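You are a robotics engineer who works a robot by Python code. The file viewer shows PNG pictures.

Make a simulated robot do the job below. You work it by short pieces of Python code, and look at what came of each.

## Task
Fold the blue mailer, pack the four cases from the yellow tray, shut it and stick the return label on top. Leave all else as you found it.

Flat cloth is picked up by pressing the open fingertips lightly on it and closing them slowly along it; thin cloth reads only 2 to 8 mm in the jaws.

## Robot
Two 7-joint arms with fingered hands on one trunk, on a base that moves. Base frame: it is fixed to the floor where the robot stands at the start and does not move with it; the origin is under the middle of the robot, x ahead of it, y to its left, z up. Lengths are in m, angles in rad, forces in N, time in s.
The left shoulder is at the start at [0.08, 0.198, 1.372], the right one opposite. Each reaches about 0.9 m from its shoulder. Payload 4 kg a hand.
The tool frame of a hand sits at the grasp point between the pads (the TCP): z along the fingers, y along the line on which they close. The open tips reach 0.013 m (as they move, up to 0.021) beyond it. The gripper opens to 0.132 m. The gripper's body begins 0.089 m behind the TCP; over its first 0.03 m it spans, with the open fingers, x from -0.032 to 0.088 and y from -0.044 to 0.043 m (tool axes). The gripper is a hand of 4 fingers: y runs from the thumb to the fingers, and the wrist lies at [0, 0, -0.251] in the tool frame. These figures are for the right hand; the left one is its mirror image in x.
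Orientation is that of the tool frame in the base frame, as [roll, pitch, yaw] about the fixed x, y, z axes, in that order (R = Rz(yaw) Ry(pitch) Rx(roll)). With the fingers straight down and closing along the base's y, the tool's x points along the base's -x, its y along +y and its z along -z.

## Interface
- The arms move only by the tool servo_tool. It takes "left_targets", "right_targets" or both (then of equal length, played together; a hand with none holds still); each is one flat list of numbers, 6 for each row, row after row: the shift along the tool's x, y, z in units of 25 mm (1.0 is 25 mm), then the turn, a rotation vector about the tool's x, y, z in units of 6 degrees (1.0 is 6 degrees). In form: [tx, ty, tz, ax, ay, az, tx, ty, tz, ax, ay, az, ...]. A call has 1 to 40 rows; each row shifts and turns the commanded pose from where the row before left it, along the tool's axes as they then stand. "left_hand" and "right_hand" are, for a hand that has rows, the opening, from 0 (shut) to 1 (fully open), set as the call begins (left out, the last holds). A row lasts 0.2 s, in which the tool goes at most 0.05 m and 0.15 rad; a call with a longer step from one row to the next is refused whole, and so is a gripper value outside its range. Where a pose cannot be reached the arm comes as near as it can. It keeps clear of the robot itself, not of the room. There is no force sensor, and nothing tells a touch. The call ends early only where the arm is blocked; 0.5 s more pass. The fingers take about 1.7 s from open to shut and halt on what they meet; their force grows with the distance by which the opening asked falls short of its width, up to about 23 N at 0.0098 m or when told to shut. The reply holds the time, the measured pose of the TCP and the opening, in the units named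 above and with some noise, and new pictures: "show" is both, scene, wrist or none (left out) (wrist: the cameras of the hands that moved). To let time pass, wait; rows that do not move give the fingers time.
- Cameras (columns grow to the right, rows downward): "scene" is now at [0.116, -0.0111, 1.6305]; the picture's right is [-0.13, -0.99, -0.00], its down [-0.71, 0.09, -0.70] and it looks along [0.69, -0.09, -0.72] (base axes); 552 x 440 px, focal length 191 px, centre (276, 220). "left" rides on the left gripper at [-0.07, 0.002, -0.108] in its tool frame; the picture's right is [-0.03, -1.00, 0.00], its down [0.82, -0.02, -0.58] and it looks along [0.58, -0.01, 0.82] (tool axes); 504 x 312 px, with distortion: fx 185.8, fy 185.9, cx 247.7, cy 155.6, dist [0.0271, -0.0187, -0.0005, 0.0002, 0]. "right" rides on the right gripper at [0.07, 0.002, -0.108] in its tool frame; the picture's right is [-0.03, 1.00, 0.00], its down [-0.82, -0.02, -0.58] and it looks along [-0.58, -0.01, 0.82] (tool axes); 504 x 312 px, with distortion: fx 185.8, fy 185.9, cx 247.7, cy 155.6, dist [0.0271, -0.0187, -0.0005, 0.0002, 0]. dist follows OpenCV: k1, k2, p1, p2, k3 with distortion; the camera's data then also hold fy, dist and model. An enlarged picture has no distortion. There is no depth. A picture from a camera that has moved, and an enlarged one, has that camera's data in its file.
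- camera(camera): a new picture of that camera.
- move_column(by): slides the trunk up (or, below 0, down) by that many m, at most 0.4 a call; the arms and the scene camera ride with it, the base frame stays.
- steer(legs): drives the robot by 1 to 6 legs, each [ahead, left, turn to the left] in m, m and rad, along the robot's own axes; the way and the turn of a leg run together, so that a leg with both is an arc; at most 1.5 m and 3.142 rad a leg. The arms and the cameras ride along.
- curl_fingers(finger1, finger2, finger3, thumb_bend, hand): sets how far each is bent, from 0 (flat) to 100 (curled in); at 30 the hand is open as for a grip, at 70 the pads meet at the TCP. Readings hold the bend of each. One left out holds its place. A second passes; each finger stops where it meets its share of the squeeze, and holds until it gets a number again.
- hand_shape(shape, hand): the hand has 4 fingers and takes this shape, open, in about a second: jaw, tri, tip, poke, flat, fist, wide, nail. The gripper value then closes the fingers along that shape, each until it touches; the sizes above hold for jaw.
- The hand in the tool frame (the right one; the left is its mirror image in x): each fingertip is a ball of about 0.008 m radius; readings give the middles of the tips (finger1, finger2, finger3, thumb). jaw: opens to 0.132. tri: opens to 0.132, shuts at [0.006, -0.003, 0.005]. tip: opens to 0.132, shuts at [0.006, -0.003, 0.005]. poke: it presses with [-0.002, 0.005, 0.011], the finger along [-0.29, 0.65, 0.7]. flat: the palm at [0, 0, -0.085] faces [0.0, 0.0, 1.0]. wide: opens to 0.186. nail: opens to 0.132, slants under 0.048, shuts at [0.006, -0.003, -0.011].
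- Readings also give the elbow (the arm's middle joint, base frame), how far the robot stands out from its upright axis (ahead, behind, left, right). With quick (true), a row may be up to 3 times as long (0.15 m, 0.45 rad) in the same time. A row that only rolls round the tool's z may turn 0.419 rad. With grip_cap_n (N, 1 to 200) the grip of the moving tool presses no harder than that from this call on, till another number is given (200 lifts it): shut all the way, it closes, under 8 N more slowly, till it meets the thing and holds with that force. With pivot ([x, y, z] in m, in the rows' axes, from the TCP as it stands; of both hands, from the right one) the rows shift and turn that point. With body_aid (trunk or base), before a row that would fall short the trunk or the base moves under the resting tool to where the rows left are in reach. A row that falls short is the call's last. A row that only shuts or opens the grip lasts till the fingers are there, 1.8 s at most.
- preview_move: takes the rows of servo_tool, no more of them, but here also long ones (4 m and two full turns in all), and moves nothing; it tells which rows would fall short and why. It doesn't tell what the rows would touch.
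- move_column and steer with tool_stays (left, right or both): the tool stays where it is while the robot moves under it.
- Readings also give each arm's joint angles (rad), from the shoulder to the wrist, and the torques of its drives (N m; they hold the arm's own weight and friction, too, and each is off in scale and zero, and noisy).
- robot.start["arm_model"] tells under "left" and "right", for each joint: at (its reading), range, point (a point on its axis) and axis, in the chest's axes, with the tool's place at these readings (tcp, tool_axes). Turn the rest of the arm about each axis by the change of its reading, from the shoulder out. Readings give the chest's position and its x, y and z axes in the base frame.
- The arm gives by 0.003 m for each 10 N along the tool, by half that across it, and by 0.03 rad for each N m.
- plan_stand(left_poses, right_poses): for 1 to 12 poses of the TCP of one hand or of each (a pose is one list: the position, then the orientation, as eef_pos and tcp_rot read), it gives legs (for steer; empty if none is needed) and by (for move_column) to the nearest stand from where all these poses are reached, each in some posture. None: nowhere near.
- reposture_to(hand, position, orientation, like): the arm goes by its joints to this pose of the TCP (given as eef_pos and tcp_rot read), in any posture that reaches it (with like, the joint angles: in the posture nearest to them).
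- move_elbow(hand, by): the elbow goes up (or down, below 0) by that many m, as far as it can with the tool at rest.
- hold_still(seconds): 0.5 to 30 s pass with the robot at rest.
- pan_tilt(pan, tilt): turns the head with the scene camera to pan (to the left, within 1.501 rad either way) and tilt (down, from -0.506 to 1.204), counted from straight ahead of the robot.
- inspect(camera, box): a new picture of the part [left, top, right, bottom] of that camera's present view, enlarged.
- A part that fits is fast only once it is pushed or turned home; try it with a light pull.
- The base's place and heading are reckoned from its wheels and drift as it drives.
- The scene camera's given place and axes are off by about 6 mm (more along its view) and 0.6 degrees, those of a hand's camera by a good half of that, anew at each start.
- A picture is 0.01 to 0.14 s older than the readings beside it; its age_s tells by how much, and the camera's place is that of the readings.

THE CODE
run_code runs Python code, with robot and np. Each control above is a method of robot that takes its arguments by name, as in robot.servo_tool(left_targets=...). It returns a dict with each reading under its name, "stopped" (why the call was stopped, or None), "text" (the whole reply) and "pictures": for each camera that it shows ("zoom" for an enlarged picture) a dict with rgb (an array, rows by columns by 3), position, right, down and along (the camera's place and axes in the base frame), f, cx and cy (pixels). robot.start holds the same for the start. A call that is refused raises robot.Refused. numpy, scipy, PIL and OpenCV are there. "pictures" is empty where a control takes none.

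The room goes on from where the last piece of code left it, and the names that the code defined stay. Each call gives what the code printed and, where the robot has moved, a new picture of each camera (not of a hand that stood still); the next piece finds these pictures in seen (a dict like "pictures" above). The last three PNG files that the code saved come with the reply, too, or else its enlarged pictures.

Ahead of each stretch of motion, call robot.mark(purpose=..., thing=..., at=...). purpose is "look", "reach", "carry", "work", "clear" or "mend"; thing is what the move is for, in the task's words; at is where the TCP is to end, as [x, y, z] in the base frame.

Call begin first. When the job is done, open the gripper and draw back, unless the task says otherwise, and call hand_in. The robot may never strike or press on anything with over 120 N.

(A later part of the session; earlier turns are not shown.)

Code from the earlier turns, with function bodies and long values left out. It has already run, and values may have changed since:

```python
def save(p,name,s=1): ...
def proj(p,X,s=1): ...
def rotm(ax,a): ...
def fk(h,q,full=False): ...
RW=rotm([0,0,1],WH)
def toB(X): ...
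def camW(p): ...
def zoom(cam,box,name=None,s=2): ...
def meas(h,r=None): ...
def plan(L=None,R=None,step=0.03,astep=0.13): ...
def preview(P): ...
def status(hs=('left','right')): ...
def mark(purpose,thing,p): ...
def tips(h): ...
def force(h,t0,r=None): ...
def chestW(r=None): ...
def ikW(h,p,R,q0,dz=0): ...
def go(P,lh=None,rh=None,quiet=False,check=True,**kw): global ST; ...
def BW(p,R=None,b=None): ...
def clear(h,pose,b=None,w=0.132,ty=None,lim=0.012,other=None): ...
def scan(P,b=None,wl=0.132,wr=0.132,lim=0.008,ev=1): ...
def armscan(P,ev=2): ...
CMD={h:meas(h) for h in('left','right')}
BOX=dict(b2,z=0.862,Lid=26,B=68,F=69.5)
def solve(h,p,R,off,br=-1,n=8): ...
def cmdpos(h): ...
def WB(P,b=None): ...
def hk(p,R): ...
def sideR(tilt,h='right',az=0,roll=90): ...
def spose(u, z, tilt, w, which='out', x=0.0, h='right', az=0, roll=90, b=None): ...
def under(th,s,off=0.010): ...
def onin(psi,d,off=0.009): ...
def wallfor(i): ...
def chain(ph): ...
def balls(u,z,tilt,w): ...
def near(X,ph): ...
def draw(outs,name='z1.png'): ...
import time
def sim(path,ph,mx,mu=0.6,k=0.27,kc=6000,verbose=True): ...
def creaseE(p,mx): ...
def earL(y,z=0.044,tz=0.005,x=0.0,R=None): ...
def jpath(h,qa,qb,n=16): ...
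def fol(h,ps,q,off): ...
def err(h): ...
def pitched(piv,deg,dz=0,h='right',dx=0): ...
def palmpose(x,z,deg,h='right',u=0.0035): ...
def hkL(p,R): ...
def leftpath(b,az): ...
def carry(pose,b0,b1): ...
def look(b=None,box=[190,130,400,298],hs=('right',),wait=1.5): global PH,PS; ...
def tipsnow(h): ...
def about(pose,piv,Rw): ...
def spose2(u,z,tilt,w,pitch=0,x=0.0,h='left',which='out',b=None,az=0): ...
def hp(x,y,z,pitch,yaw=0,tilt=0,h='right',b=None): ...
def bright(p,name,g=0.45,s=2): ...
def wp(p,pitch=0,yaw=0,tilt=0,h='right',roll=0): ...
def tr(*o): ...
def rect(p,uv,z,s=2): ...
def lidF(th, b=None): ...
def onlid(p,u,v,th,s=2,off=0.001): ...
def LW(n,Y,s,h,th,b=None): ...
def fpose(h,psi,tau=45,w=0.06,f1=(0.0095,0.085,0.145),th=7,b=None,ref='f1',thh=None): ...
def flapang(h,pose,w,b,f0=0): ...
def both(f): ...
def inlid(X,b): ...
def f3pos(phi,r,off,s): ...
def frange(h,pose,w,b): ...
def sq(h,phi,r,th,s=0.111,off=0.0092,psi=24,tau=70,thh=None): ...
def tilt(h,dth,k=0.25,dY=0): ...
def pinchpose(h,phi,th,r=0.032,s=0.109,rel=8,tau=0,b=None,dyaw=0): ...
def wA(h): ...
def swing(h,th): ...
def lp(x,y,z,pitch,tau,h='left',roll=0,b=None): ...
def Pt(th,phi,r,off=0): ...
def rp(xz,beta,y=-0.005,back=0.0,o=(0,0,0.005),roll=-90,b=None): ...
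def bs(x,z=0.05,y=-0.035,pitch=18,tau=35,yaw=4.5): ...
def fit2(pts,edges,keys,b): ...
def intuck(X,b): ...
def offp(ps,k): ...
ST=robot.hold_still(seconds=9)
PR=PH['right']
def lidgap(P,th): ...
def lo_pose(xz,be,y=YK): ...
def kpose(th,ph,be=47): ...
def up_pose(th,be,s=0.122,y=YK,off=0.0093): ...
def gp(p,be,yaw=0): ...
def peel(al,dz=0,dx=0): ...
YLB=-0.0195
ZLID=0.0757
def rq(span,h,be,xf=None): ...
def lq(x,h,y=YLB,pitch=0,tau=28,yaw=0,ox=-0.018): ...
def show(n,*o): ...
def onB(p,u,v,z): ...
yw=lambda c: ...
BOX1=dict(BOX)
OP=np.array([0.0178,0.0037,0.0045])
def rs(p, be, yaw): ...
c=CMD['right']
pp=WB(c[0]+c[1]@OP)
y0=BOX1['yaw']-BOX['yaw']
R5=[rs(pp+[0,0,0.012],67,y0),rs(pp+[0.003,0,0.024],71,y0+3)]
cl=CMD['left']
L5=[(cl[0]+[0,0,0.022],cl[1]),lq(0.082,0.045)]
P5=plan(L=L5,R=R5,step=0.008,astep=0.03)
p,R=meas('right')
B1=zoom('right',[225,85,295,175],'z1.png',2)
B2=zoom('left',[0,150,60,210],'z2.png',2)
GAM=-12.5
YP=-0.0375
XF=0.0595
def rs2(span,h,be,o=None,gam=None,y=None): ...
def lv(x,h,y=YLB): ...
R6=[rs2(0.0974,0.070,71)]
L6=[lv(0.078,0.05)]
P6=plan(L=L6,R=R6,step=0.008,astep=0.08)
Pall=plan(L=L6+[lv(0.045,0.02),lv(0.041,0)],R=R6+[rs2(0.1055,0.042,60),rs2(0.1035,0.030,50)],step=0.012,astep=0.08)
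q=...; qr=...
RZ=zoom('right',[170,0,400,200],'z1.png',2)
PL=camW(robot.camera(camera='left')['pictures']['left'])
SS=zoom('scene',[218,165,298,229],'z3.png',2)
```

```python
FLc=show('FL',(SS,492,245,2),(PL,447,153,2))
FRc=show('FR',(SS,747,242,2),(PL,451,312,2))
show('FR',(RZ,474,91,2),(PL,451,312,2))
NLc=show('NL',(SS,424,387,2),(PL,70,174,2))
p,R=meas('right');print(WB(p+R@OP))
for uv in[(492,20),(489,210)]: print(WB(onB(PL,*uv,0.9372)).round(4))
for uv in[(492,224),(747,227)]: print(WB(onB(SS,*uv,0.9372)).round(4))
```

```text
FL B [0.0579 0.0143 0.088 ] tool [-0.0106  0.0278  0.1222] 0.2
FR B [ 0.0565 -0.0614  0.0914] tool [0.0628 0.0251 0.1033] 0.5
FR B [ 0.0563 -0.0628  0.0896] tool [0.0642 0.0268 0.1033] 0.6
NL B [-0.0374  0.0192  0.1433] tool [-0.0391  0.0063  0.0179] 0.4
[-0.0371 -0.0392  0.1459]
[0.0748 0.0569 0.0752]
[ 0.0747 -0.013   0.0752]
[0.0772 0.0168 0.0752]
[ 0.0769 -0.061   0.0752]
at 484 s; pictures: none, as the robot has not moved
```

```python
GAM=-14.0;YP=-0.037;XF=0.059
R7=[rs2(0.094,0.058,71),rs2(0.0995,0.050,67),rs2(0.1035,0.042,61),rs2(0.1035,0.030,50)]
L7=[lv(0.068,0.045),lv(0.06,0.038),lv(0.052,0.03),lv(0.044,0.018)]
P7=plan(L=L7,R=R7,step=0.006,astep=0.06);print(len(P7['left']))
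mark('mend','the return label',R7[-1][0])
go(P7)
time.sleep(1.0)
RZ=zoom('right',[170,0,400,200],'z1.png',2)
PL=camW(robot.camera(camera='left')['pictures']['left']);save(PL,'z2.png',2)
SS=zoom('scene',[218,165,298,229],'z3.png',2)
print(WB(tips('right')).round(4),WB(tips('left')).round(4))
```

```text
11
left pos [ 0.5544 -0.0634  0.9686] err mm [-0.4 -0.6 -0.1] rot err deg [-0.1  0.  -0.1] w 0.0 q [-0.262, 0.442, 0.848, 0.632, 0.97, -2.482, -1.923] tau [-0.65, 17.1, 12.59, 6.55, 0.11, -0.1, 0.16]
right pos [ 0.4628 -0.0621  0.9769] err mm [0.7 0.3 0.8] rot err deg [ 0.  -0.6  0.1] w 0.0 q [-0.675, -0.609, 1.117, 1.461, 0.045, -1.318, -2.192] tau [0.06, 8.84, 8.92, 6.72, -0.15, 0.59, -0.13]
[[-0.0483 -0.0373  0.1021]
 [-0.0521 -0.0027  0.1093]
 [-0.0447 -0.0017  0.1182]
 [-0.0392 -0.0374  0.1126]] [[ 0.0384 -0.0022  0.1016]
 [ 0.0388 -0.0374  0.1018]
 [ 0.0504 -0.0382  0.102 ]
 [ 0.0507 -0.0013  0.1016]]
at 487 s; pictures: scene, right, left, z1.png, z2.png, z3.png
```

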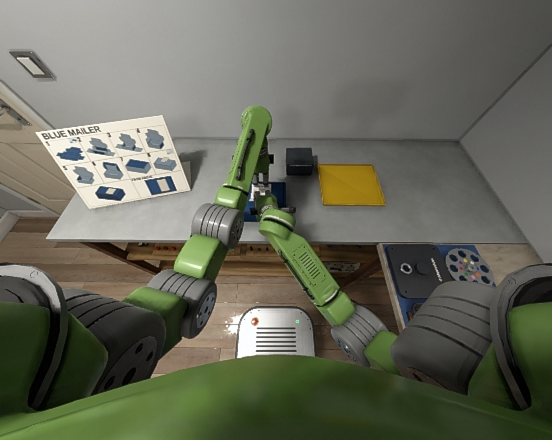

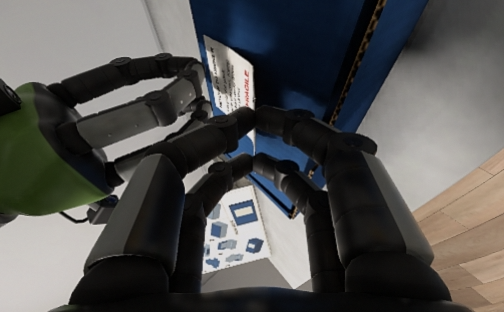

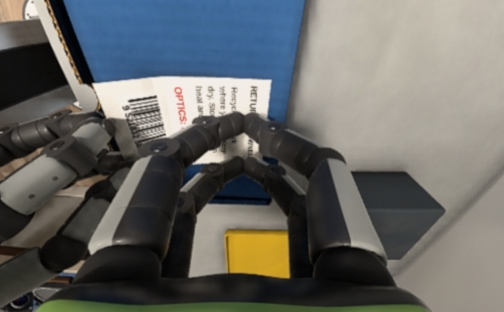

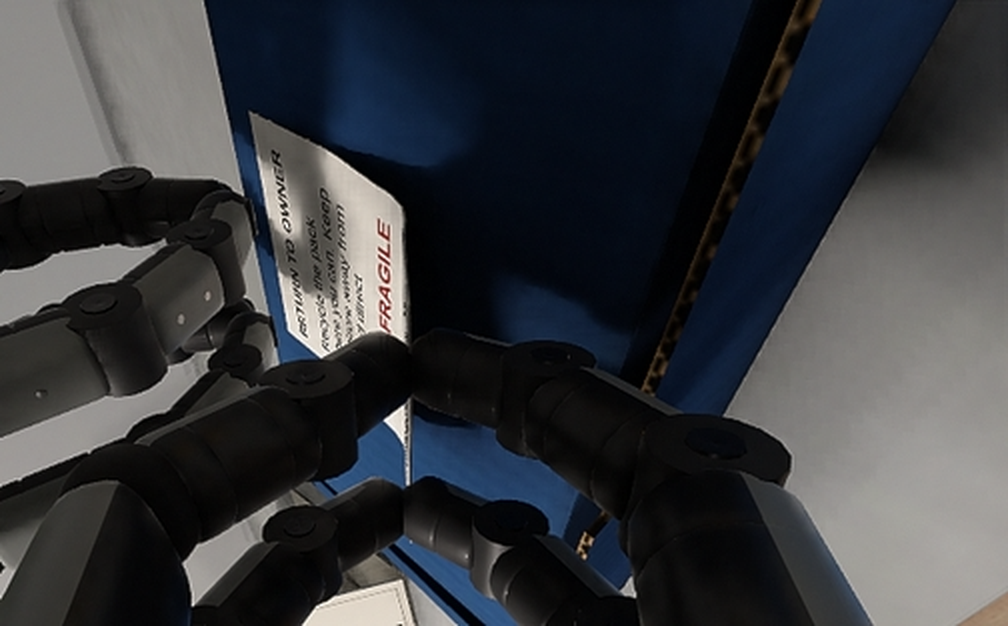

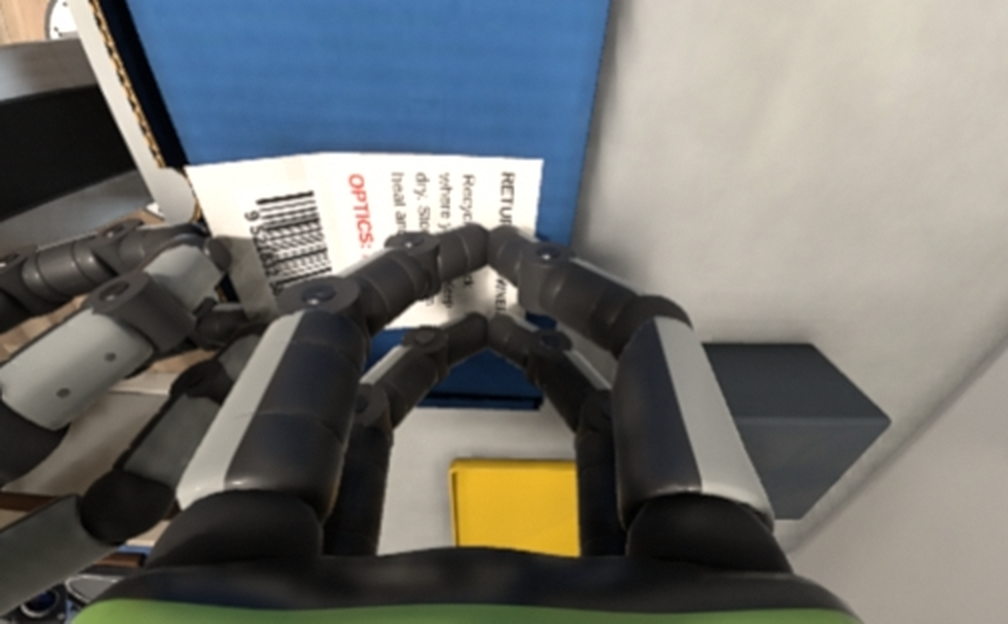

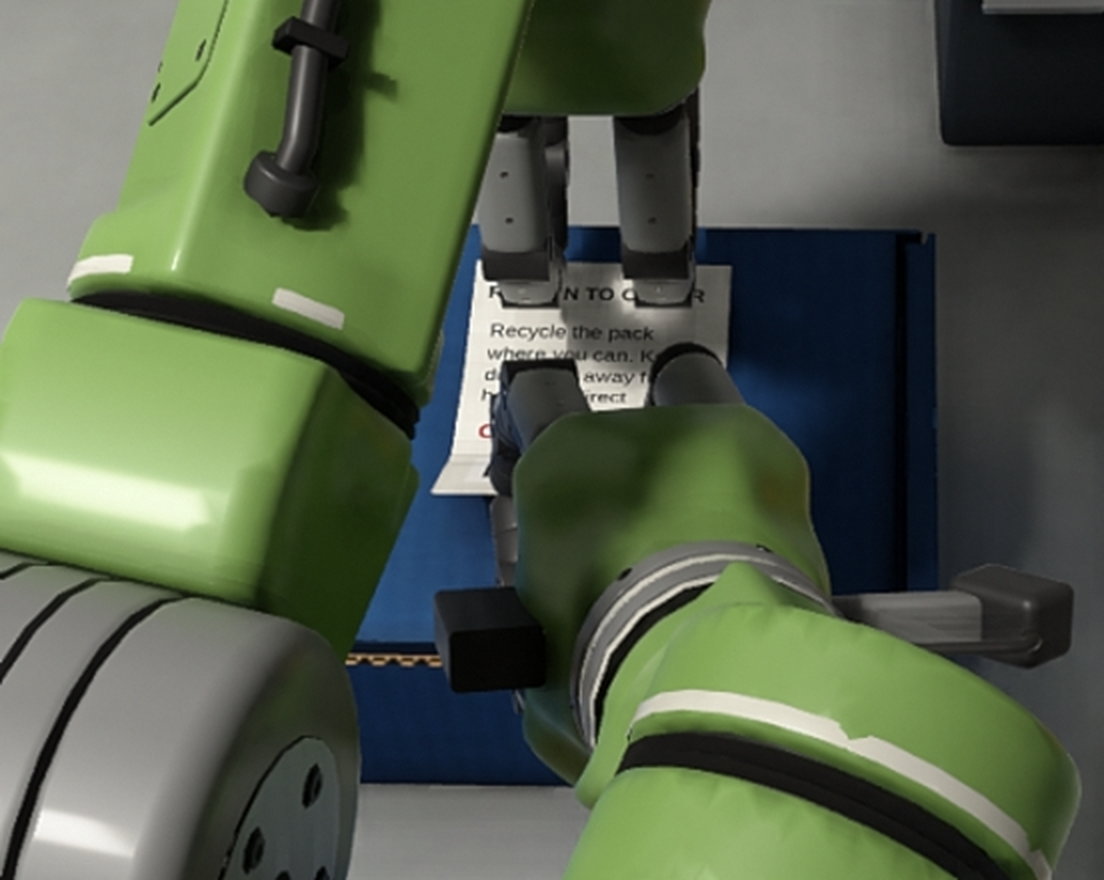

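```python
show('FL',(SS,477,260,2),(PL,543,158,2));show('FR',(SS,732,266,2),(RZ,249,111,2));show('NL',(SS,432,492,2),(PL,187,166,2))
tl0=np.array(ST['left_joint torques'])
L8=[lv(0.041,0.005),lv(0.0405,-0.0035)]
mark('work','press the return label onto the lid',L8[-1][0])
go(plan(L=L8,step=[0.007,0.003]))
robot.hold_still(seconds=1.0)
RZ=zoom('right',[170,0,400,200],'z1.png',2)
PL=camW(robot.camera(camera='left')['pictures']['left']);save(PL,'z2.png',2)
SS=zoom('scene',[218,165,298,229],'z3.png',2)
print(WB(tips('left')).round(4),force('left',tl0).round(1))
```

```text
FL B [0.0584 0.0199 0.0802] tool [-0.0137 -0.0408  0.1109] 0.6
FR B [ 0.0627 -0.0562  0.0733] tool [ 0.062  -0.0381  0.0998] 0.7
NL B [-0.0445  0.0215  0.106 ] tool [-0.0387  0.0046  0.0184] 0.0
left pos [ 0.5517 -0.0636  0.9522] err mm [ 0.4 -0.9  5. ] rot err deg [-0.2 -0.1 -0.1] w 0.0 q [-0.264, 0.424, 0.808, 0.665, 0.934, -2.428, -1.96] tau [-0.78, 13.02, 9.58, 4.56, 0.24, 0.06, 0.13]
[[ 0.0357 -0.0025  0.0851]
 [ 0.0361 -0.0377  0.0855]
 [ 0.0477 -0.0386  0.0857]
 [ 0.048  -0.0017  0.0851]] [-0.3  0.7  7.3]
at 489 s; pictures: scene, left, z1.png, z2.png, z3.png
```

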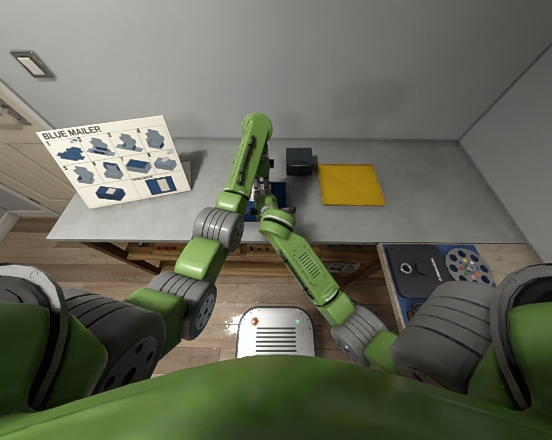

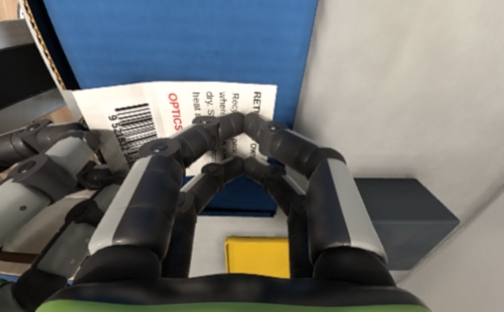

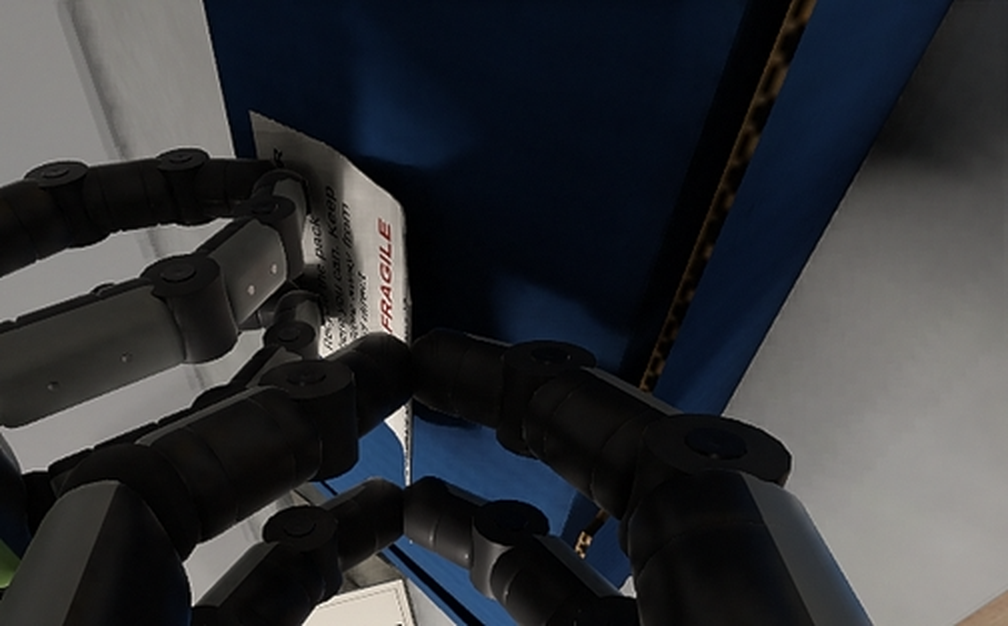

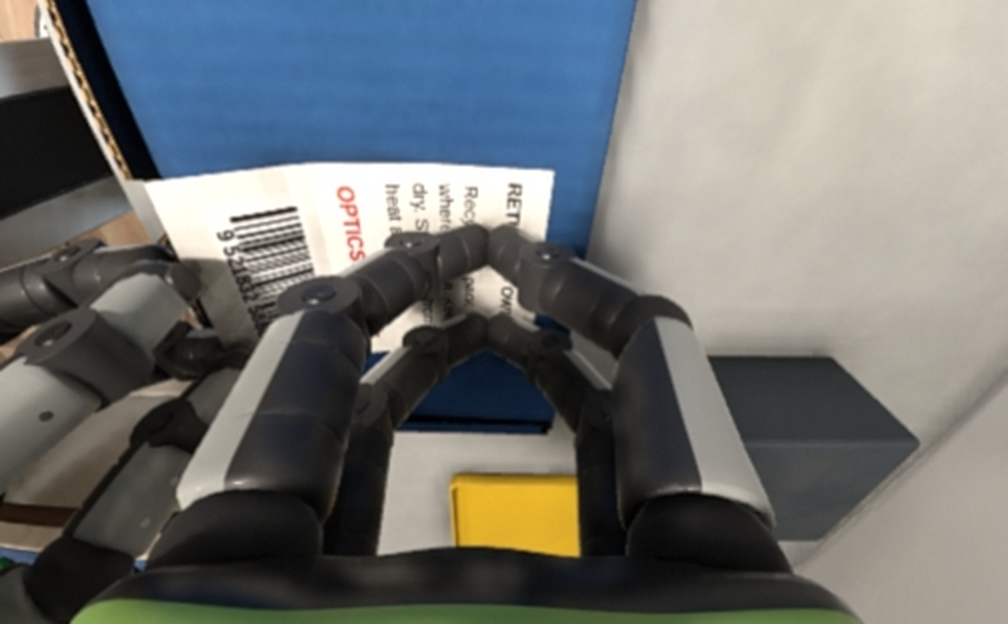

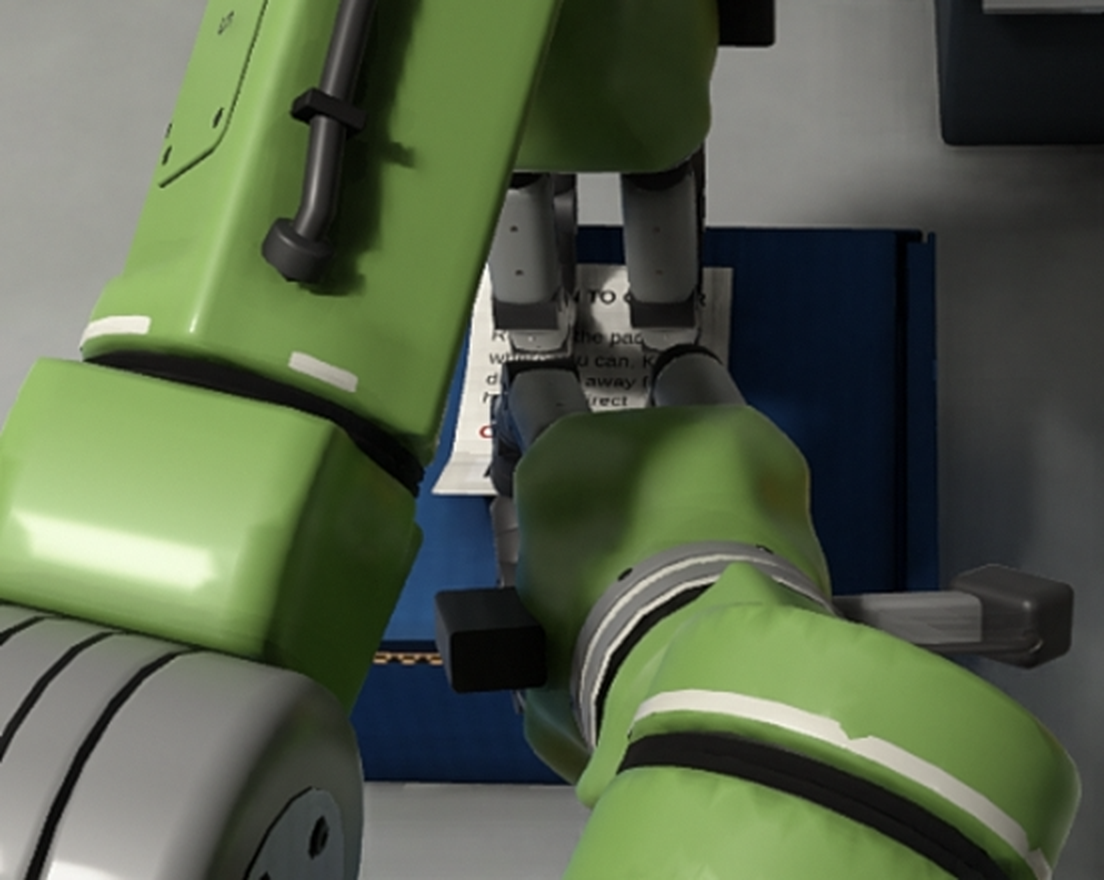

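```python
WO=0.018
print(clear('right',CMD['right'],BOX,w=WO,lim=0.02,other=('left',meas('left'),0)))
t_=ST['time']
mark('clear','the return label',CMD['right'][0])
go({'right':[CMD['right']]},rh=WO/0.186,grip_cap_n=200)
print(ST['time']-t_,ST['right_fingertips'],ST['right_bend'])
time.sleep(1.0)
RZ=zoom('right',[190,50,330,190],'z1.png',2);save(dict(RZ,rgb=np.clip(RZ['rgb']*1.8,0,255).astype(np.uint8)),'z1.png',2)
LZ=zoom('left',[20,60,240,210],'z2.png',2)
SS=zoom('scene',[235,172,295,220],'z3.png',2)
```

```text
{'F': ('f11', 8), 'Lid': ('f12', 13), 'Tk': ('f12', 13)}
right pos [ 0.7105 -0.2658  0.9585] err mm [ 248.5 -203.3  -17.6] rot err deg [ 0.1 -0.6  0.2] w 0.0204 q [-0.674, -0.607, 1.115, 1.457, 0.044, -1.312, -2.194] tau [-0.46, 7.69, 8.5, 7.21, -0.14, 0.59, -0.18]
2.1999999999999886 [[0.0182, 0.0249, 0.0056], [-0.0179, 0.0169, 0.0044], [-0.0182, -0.0166, 0.0052], [0.0188, -0.0162, 0.0053]] [60.0, 65.0, 65.0, 65.0]
at 490 s; pictures: scene, right, z1.png, z2.png, z3.png
```

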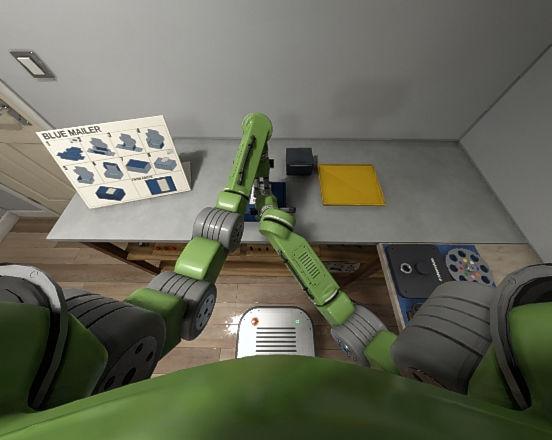

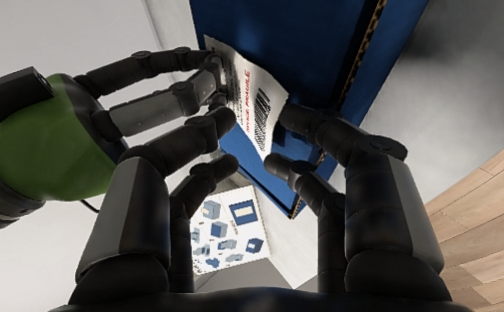

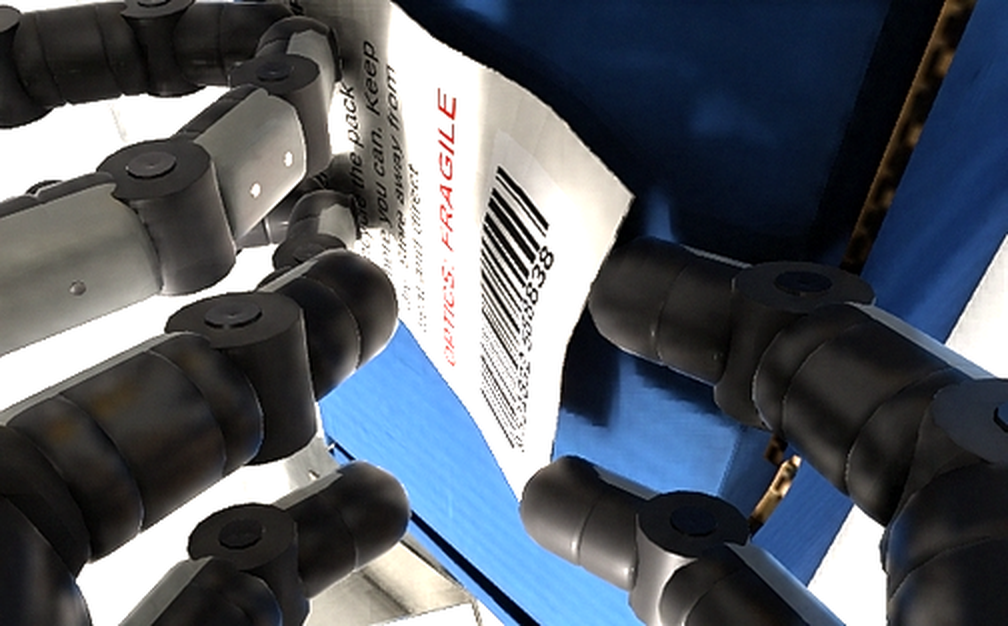

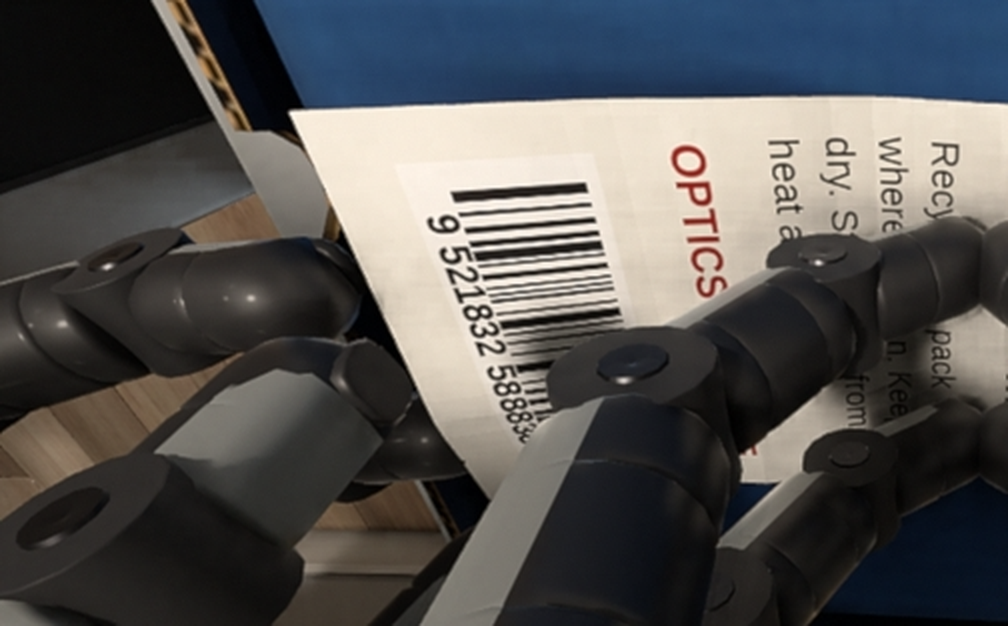

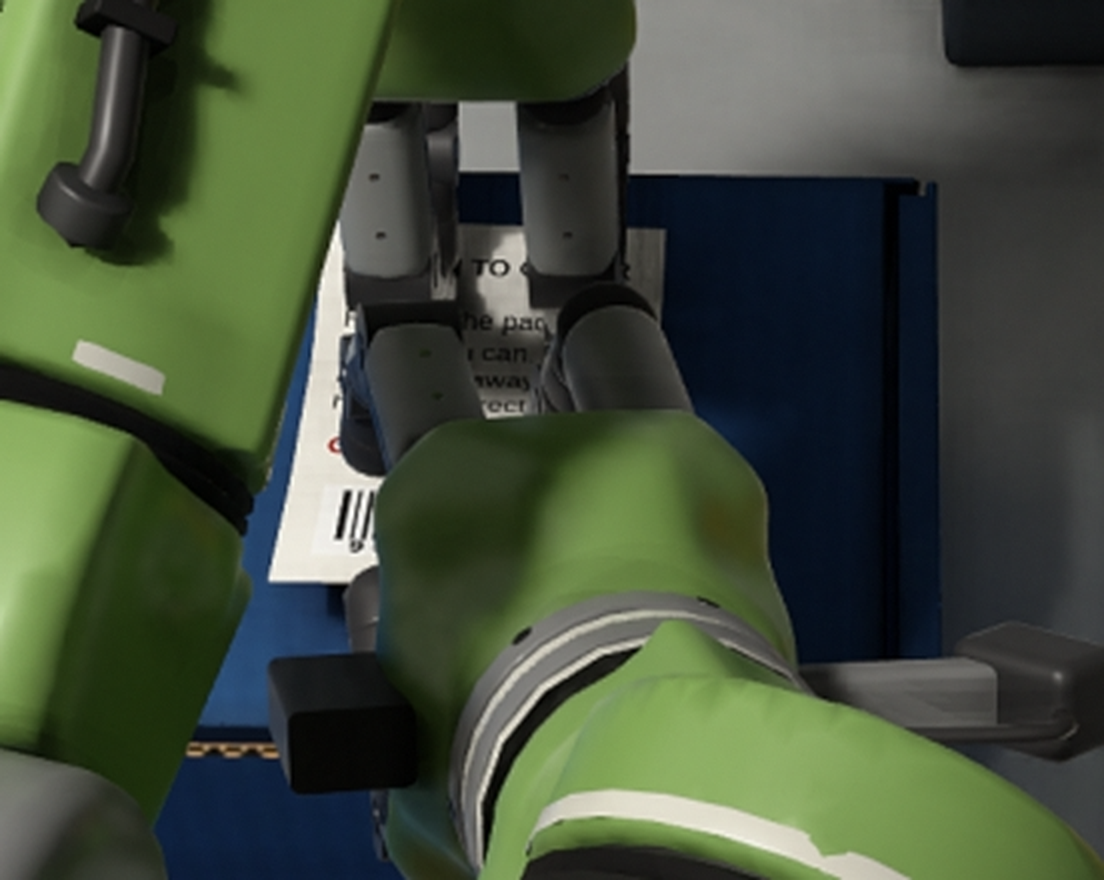

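```python
print(ST['text'])
print(fk('right',ST['right_joint angles'],True)[0]+chestW(),CMD['right'][0])
r_=robot.camera(camera='right');print(r_['text'][:600])
```

```text
time: 490.3
left_eef_pos: [0.8494, -0.1213, 0.9522]
left_tcp_rot: [-3.14, -0.005, -1.433]
left_grip_width: 0.0
left_shape: wide
left_bend: [71.0, 71.0, 71.0, 71.0]
left_fingertips: [[-0.0179, 0.0053, 0.005], [0.0173, 0.0048, 0.0048], [0.0181, -0.0068, 0.0046], [-0.0188, -0.007, 0.005]]
left_joint angles: [-0.264, 0.424, 0.81, 0.665, 0.935, -2.429, -1.96]
left_joint torques: [-0.97, 13.21, 9.72, 4.53, 0.12, 0.09, 0.16]
left_elbow: [0.5494, -0.0887, 1.1393]
right_eef_pos: [0.7613, -0.1334, 0.9765]
right_tcp_rot: [-2.244, 0.156, -1.238]
right_grip_width: 0.0204
right_shape: wide
right_bend: [60.0, 65.0, 65.0, 65.0]
right_fingertips: [[0.0182, 0.0249, 0.0056], [-0.0179, 0.0169, 0.0044], [-0.0182, -0.0166, 0.0052], [0.0188, -0.0162, 0.0053]]
right_joint angles: [-0.674, -0.607, 1.115, 1.457, 0.044, -1.312, -2.194]
right_joint torques: [-0.46, 7.69, 8.5, 7.21, -0.14, 0.59, -0.18]
right_elbow: [0.3797, -0.4388, 1.0482]
right joints allow a turn about the tool's z of: [3.142, -0.698]
trunk travel left (down, up): [-0.724, 0.116]
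robot x, y, heading: [0.2637, -0.2664, 0.154]
stands out: [0.661, 0.275, 0.281, 0.34]
chest position: [0.2635, -0.2663, 1.315]
chest axes: [[0.9885, 0.1512, -0.0015], [-0.1512, 0.9885, -0.0001], [0.0015, 0.0003, 1.0]]
head pan, tilt: [-0.002, 1.051]
[ 0.7104 -0.2619  0.96  ] [ 0.462  -0.0624  0.9761]
taken
at 490 s; pictures: none, as the robot has not moved
```

```python
WOPEN=0.018
WO=np.array([0.7251,-0.1408,1.0049])-RW@np.array([0.426,-0.0635,1.0049]);print(WO)
status()
print(WB(tips('right')).round(4))
RZ=zoom('right',[262,90,312,140],'z1.png',2);save(dict(RZ,rgb=np.clip(RZ['rgb']*2.2,0,255).astype(np.uint8)),'z1.png',2)
LZ=zoom('left',[80,140,140,200],'z2.png',2);save(dict(LZ,rgb=np.clip(LZ['rgb']*1.8,0,255).astype(np.uint8)),'z2.png',2)
print(proj(RZ,tips('right'),2).round(),proj(LZ,tips('right'),2).round())
```

```text
[ 0.2944 -0.1447  0.    ]
left pos [ 0.5518 -0.0637  0.9522] err mm [ 0.5 -1.   5. ] rot err deg [-0.3 -0.1 -0.1] w 0.0 q [-0.264, 0.424, 0.81, 0.665, 0.935, -2.429, -1.96] tau [-0.97, 13.21, 9.72, 4.53, 0.12, 0.09, 0.16]
right pos [ 0.4629 -0.0619  0.9765] err mm [0.9 0.6 0.4] rot err deg [ 0.1 -0.6  0.2] w 0.0204 q [-0.674, -0.607, 1.115, 1.457, 0.044, -1.312, -2.194] tau [-0.46, 7.69, 8.5, 7.21, -0.14, 0.59, -0.18]
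[[-0.0561 -0.0365  0.089 ]
 [-0.0587 -0.0018  0.1015]
 [-0.0369 -0.0013  0.1269]
 [-0.0301 -0.0371  0.1208]]
[[ 475.  362.]
 [ 295.  920.]
 [-248.  927.]
 [-304.  372.]] [[556. 267.]
 [128. -87.]
 [189. 187.]
 [699. 630.]]
at 490 s; pictures: z1.png, z2.png
```

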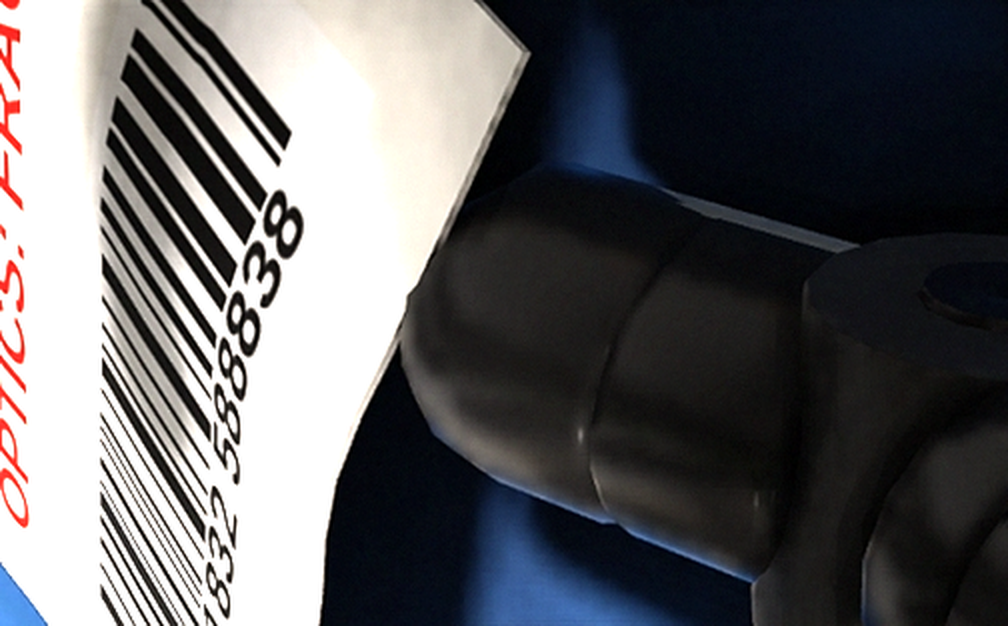

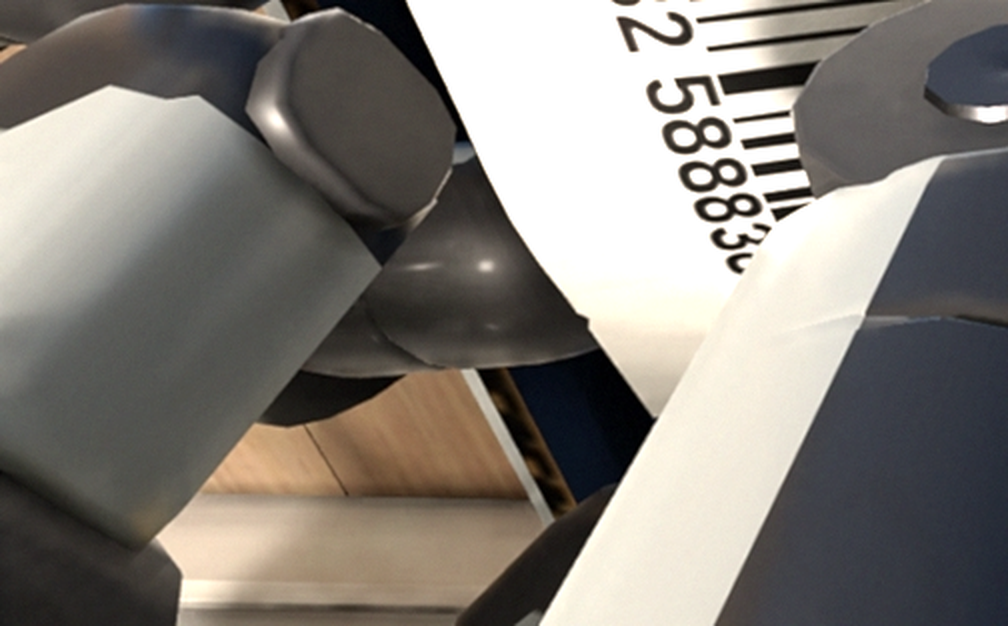

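```python
OF=np.array([0.0182,0.0249,0.0056])
c=CMD['right'];fb=WB(c[0]+c[1]@OF);print(fb)
def rf(dx,dz,be): return rs2(XF-(fb[0]+dx),fb[2]+dz-ZLID,be,o=OF,y=fb[1])
print(rf(0,0,50)[0]-c[0])
R9=[rf(-0.0015,0.0005,46),rf(-0.0035,0.001,42),rf(-0.0055,0.002,39)]
for w in R9: print(clear('right',w,BOX,w=0.034,lim=0.02,other=('left',meas('left'),0)))
q=np.array(ST['right_joint angles'])
for w in R9:
    q,e=ikW('right',*w,q);print((fk('right',q,True)[2]+chestW())[5].round(3))
a=fk('left',ST['left_joint angles'],True)[2]+chestW();print(a[3],a[4],a[5])
tr0=np.array(ST['right_joint torques'])
```

```text
[-0.0572 -0.0371  0.0887]
[0. 0. 0.]
{'F': ('f12', 5), 'Lid': ('f12', 10), 'Tk': ('f12', 10), 'hand': ('th2', 5)}
{'F': ('f12', 7), 'Lid': ('f1tip', 11), 'Tk': ('f12', 11), 'hand': ('th2', 3)}
{'F': ('f12', 9), 'Lid': ('f1tip', 12), 'Tk': ('f12', 12), 'hand': ('th2', 3)}
[ 0.286 -0.12   1.145]
[ 0.298 -0.12   1.157]
[ 0.307 -0.12   1.165]
[0.2603 0.0201 1.141 ] [ 0.3607 -0.0071  1.1385] [ 0.5502 -0.0583  1.2056]
at 490 s; pictures: none, as the robot has not moved
```

```python
R9=[rf(-0.0015,0.0005,48),rf(-0.0035,0.001,45.5),rf(-0.0055,0.002,43)]
mark('clear','the return label',R9[-1][0])
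go({'right':R9})
time.sleep(0.8)
RZ=zoom('right',[190,50,330,190],'z1.png',2);save(dict(RZ,rgb=np.clip(RZ['rgb']*1.8,0,255).astype(np.uint8)),'z1.png',2)
LZ=zoom('left',[20,60,240,210],'z2.png',2)
SS=zoom('scene',[235,172,295,220],'z3.png',2)
print(WB(tips('right')).round(4),ST['right_bend'],force('right',tr0).round(1),force('left',tl0).round(1))
```

```text
right pos [ 0.4612 -0.0634  0.9763] err mm [ 1.7 -1.  -0.6] rot err deg [ 0.  -0.4  0.2] w 0.0181 q [-0.635, -0.572, 1.192, 1.389, 0.211, -1.485, -2.178] tau [0.09, 10.09, 9.41, 6.51, -0.09, 0.46, -0.07]
[[-0.0562 -0.0375  0.0949]
 [-0.0619 -0.0034  0.1027]
 [-0.0371 -0.0029  0.1252]
 [-0.031  -0.0384  0.1201]] [64.0, 65.0, 64.0, 65.0] [ 1.   0.5 -1.3] [-2.3  0.5  8.3]
at 491 s; pictures: scene, right, z1.png, z2.png, z3.png
```

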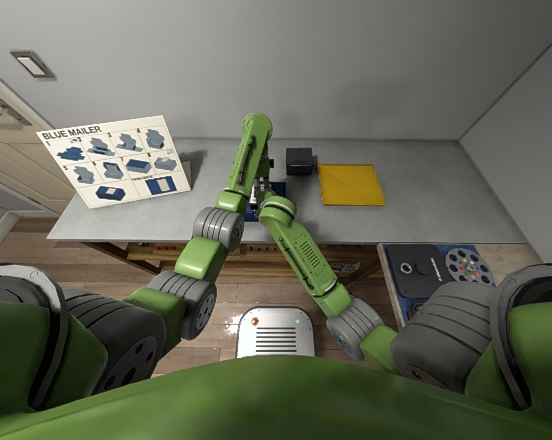

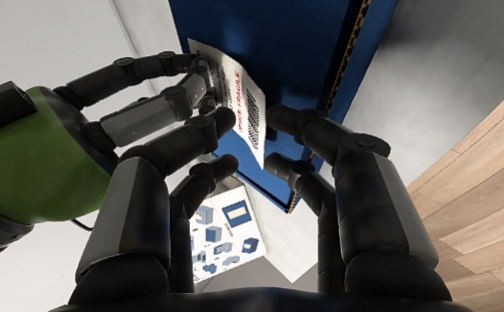

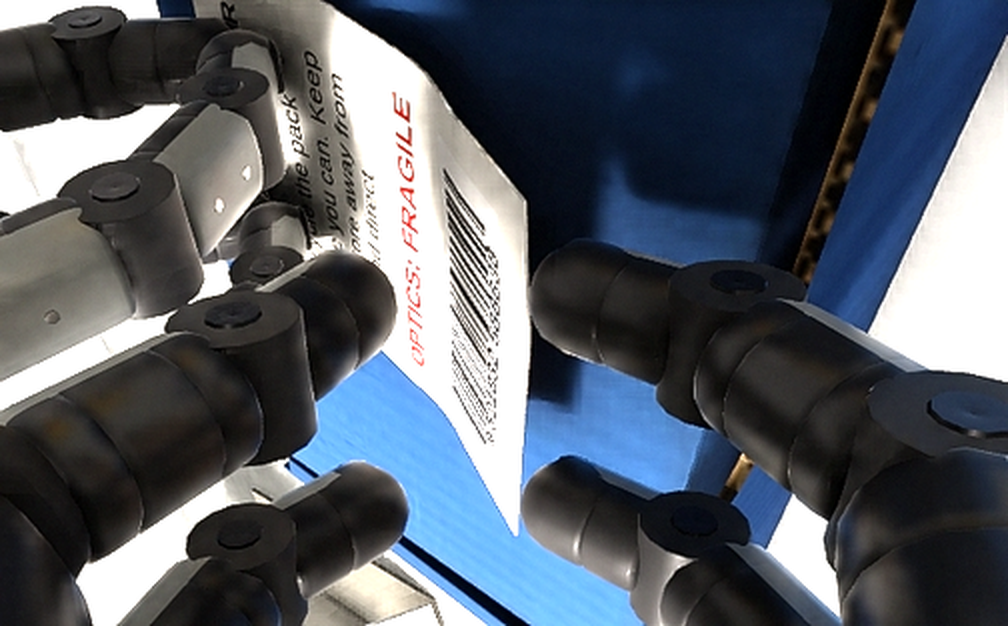

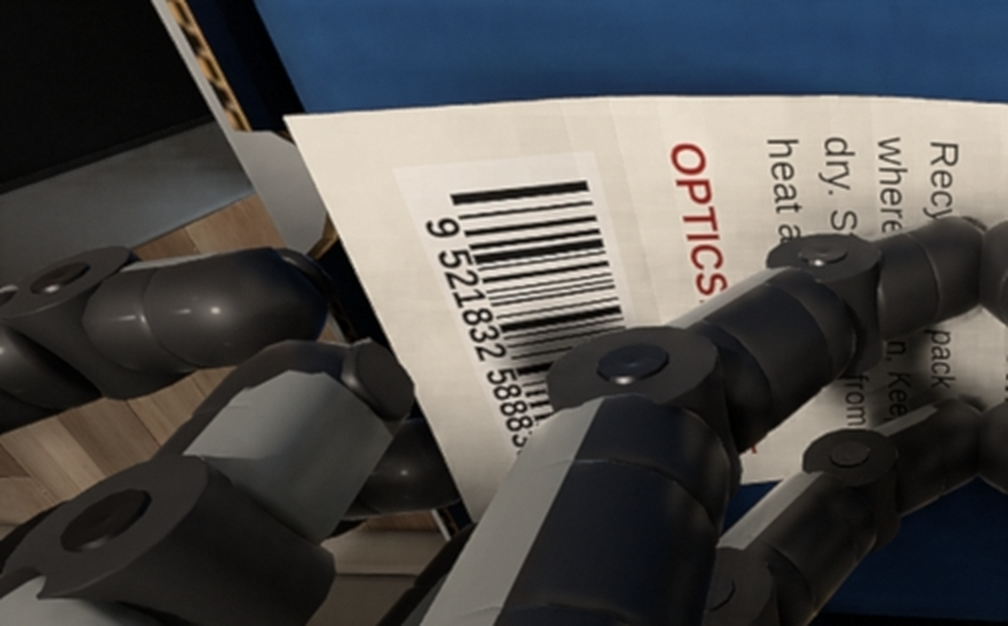

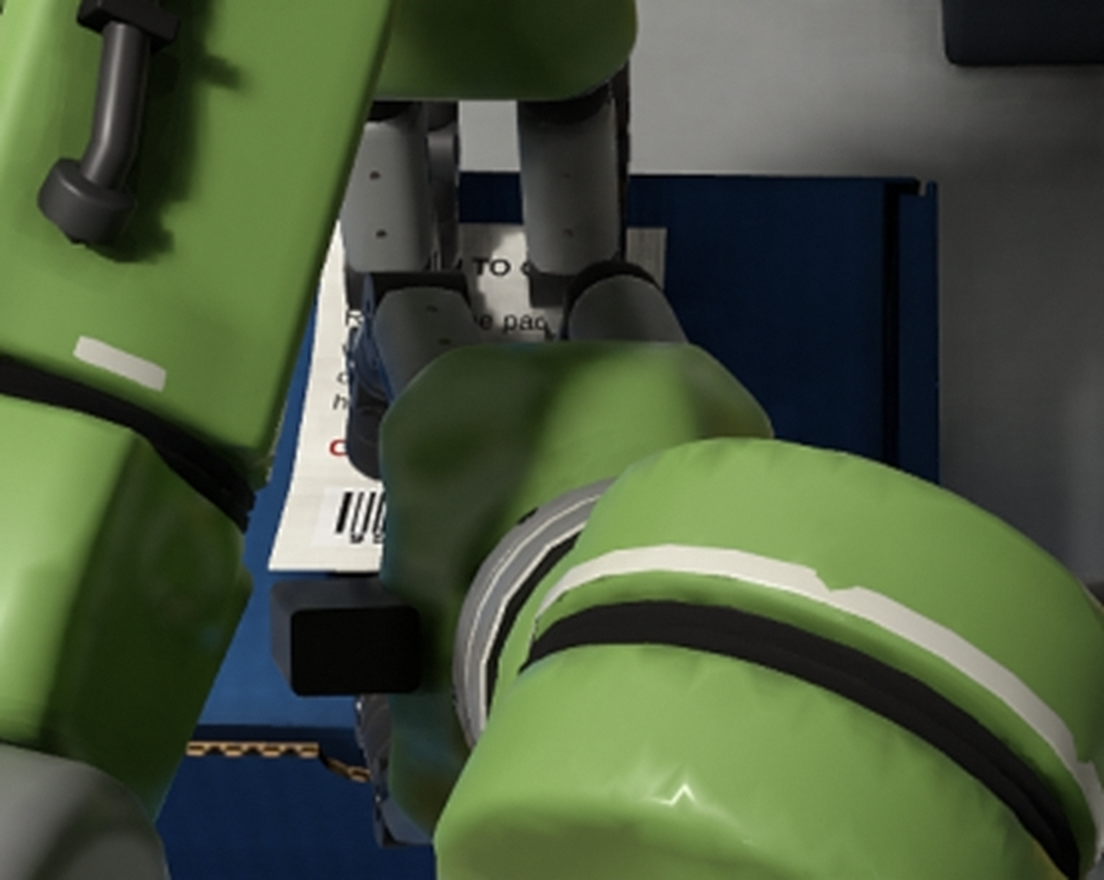

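```python
R10=[rf(-0.008,0.002,43),rf(-0.0105,0.002,43),rf(-0.013,0.002,43)]
mark('clear','the return label',R10[-1][0])
go({'right':R10})
time.sleep(0.8)
RZ=zoom('right',[190,50,330,190],'z1.png',2);save(dict(RZ,rgb=np.clip(RZ['rgb']*1.8,0,255).astype(np.uint8)),'z1.png',2)
LZ=zoom('left',[20,60,240,210],'z2.png',2)
print(WB(tips('right')).round(4),ST['right_bend'],force('right',tr0).round(1),force('left',tl0).round(1))
```

```text
right pos [ 0.454  -0.0624  0.9765] err mm [ 2.  -0.1 -0.4] rot err deg [ 0.1 -0.3  0.1] w 0.0181 q [-0.649, -0.597, 1.196, 1.412, 0.202, -1.489, -2.162] tau [-0.27, 8.12, 9.32, 6.84, -0.19, 0.49, -0.05]
[[-0.0637 -0.0368  0.0956]
 [-0.0691 -0.0025  0.103 ]
 [-0.0443 -0.002   0.1254]
 [-0.0383 -0.0375  0.1202]] [64.0, 65.0, 64.0, 65.0] [ 0.8  0.7 -0.8] [-2.8  0.7  8.2]
at 492 s; pictures: scene, right, z1.png, z2.png
```

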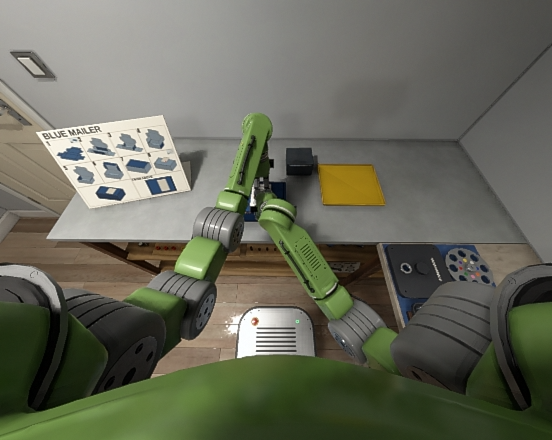

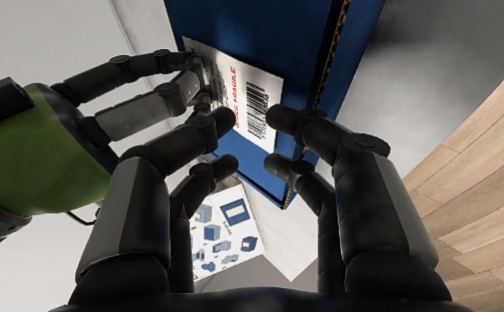

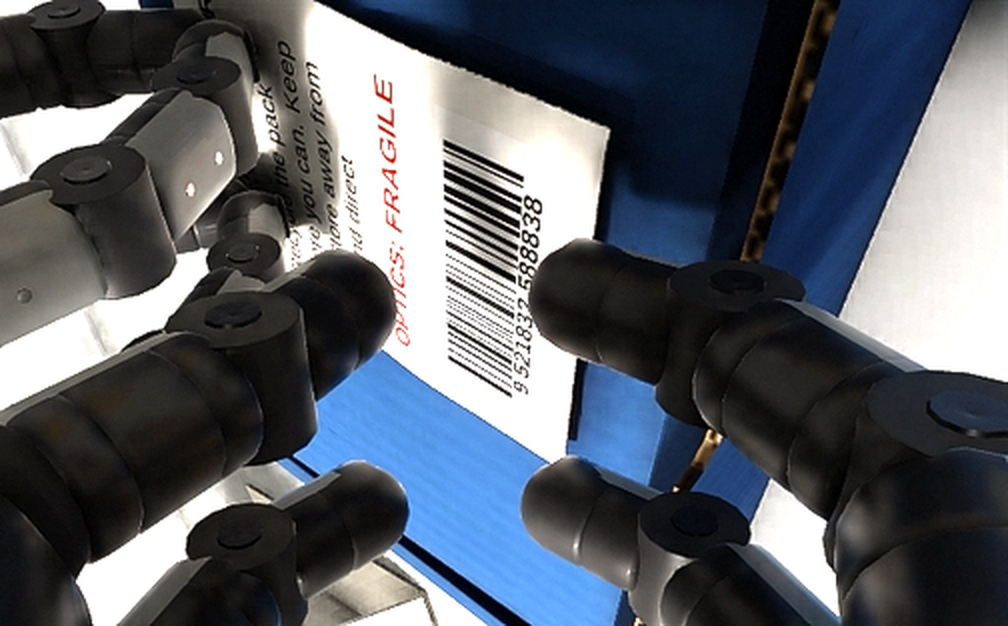

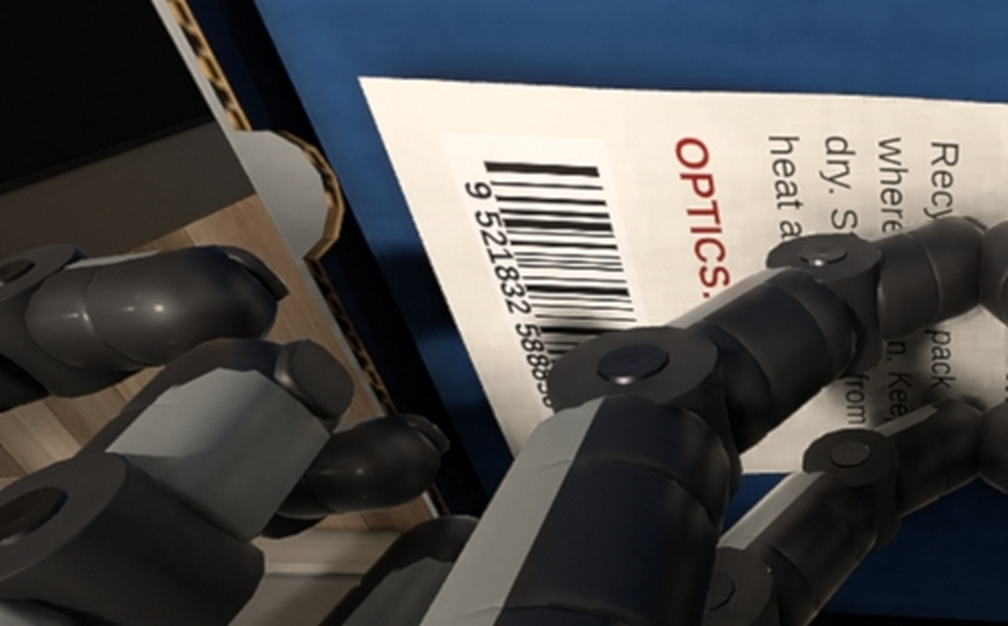

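```python
c=CMD['right']
R11=[(c[0]+[-0.025,-0.008,0.018],c[1]),gp((0.395,-0.15,1.02),58,14),gp((0.37,-0.25,1.03),70,14)]
P11=plan(R=R11,step=[0.015,0.035,0.04],astep=0.12)
scan(P11,BOX,wl=0,wr=lambda i:min(0.09,0.018+0.012*i),lim=0.012)
armscan(P11,2)
mark('clear','the return label',R11[-1][0])
go(P11,rh=0.09/0.186)
L9=[lv(0.0405,0.007),lv(0.021,0.012),lv(0.003,0.007),lv(0.0025,-0.005)]
mark('work','press the return label onto the lid',L9[-1][0])
go(plan(L=L9,step=[0.006,0.02,0.02,0.004]))
robot.hold_still(seconds=1.0)
print(WB(tips('left')).round(4),force('left',tl0).round(1))
PR=camW(robot.camera(camera='right')['pictures']['right']);save(PR,'z1.png',2)
PL=camW(robot.camera(camera='left')['pictures']['left']);save(PL,'z2.png',2)
SS=zoom('scene',[218,165,298,229],'z3.png',2)
```

```text
r 0 [ 0.444 -0.065  0.983] [-0.65 -0.64  1.22  1.45  0.21 -1.52 -2.14] j3 [-0.05 -0.37  1.18] j4 [ 0.05 -0.3   1.06] 
r 2 [ 0.427 -0.07   0.995] [-0.67 -0.7   1.25  1.51  0.22 -1.56 -2.12] j3 [-0.06 -0.38  1.19] j4 [ 0.04 -0.31  1.06] 
r 4 [ 0.406 -0.123  1.012] [-0.64 -0.93  1.15  1.81  0.05 -1.36 -2.31] j3 [-0.08 -0.39  1.21] j4 [-0.02 -0.35  1.06] 
r 6 [ 0.387 -0.183  1.023] [-0.49 -1.11  0.98  2.06 -0.01 -1.02 -2.57] j3 [-0.1  -0.38  1.24] j4 [-0.09 -0.38  1.07] 
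r 8 [ 0.37 -0.25  1.03] [-0.15 -0.77  0.16  2.57  0.31 -0.87 -3.  ] j3 [-0.09 -0.33  1.19] j4 [-0.15 -0.34  1.04] FAIL
Traceback (most recent call last):
  File "code296", line 7, in <module>
    go(P11,rh=0.09/0.186)
    ~~^^^^^^^^^^^^^^^^^^^
  File "code25", line 8, in go
    if 'every row is in reach' not in t: raise RuntimeError(t[:600])
                                         ^^^^^^^^^^^^^^^^^^^^^^^^^^^
RuntimeError: right hand would fall short: row 9 (row 9: joint 4, 7 at its end (1 is at the shoulder); short by 0.01 m and 0.017 rad; another posture of the arm reaches the last pose; with body_aid the robot looks for a place from which the rows are in reach)
right fingertips at the last pose, as now bent (base frame): [[0.705, -0.352, 1.011], [0.691, -0.318, 1.012], [0.702, -0.314, 1.044], [0.716, -0.347, 1.044]]
at 492 s; pictures: scene
```

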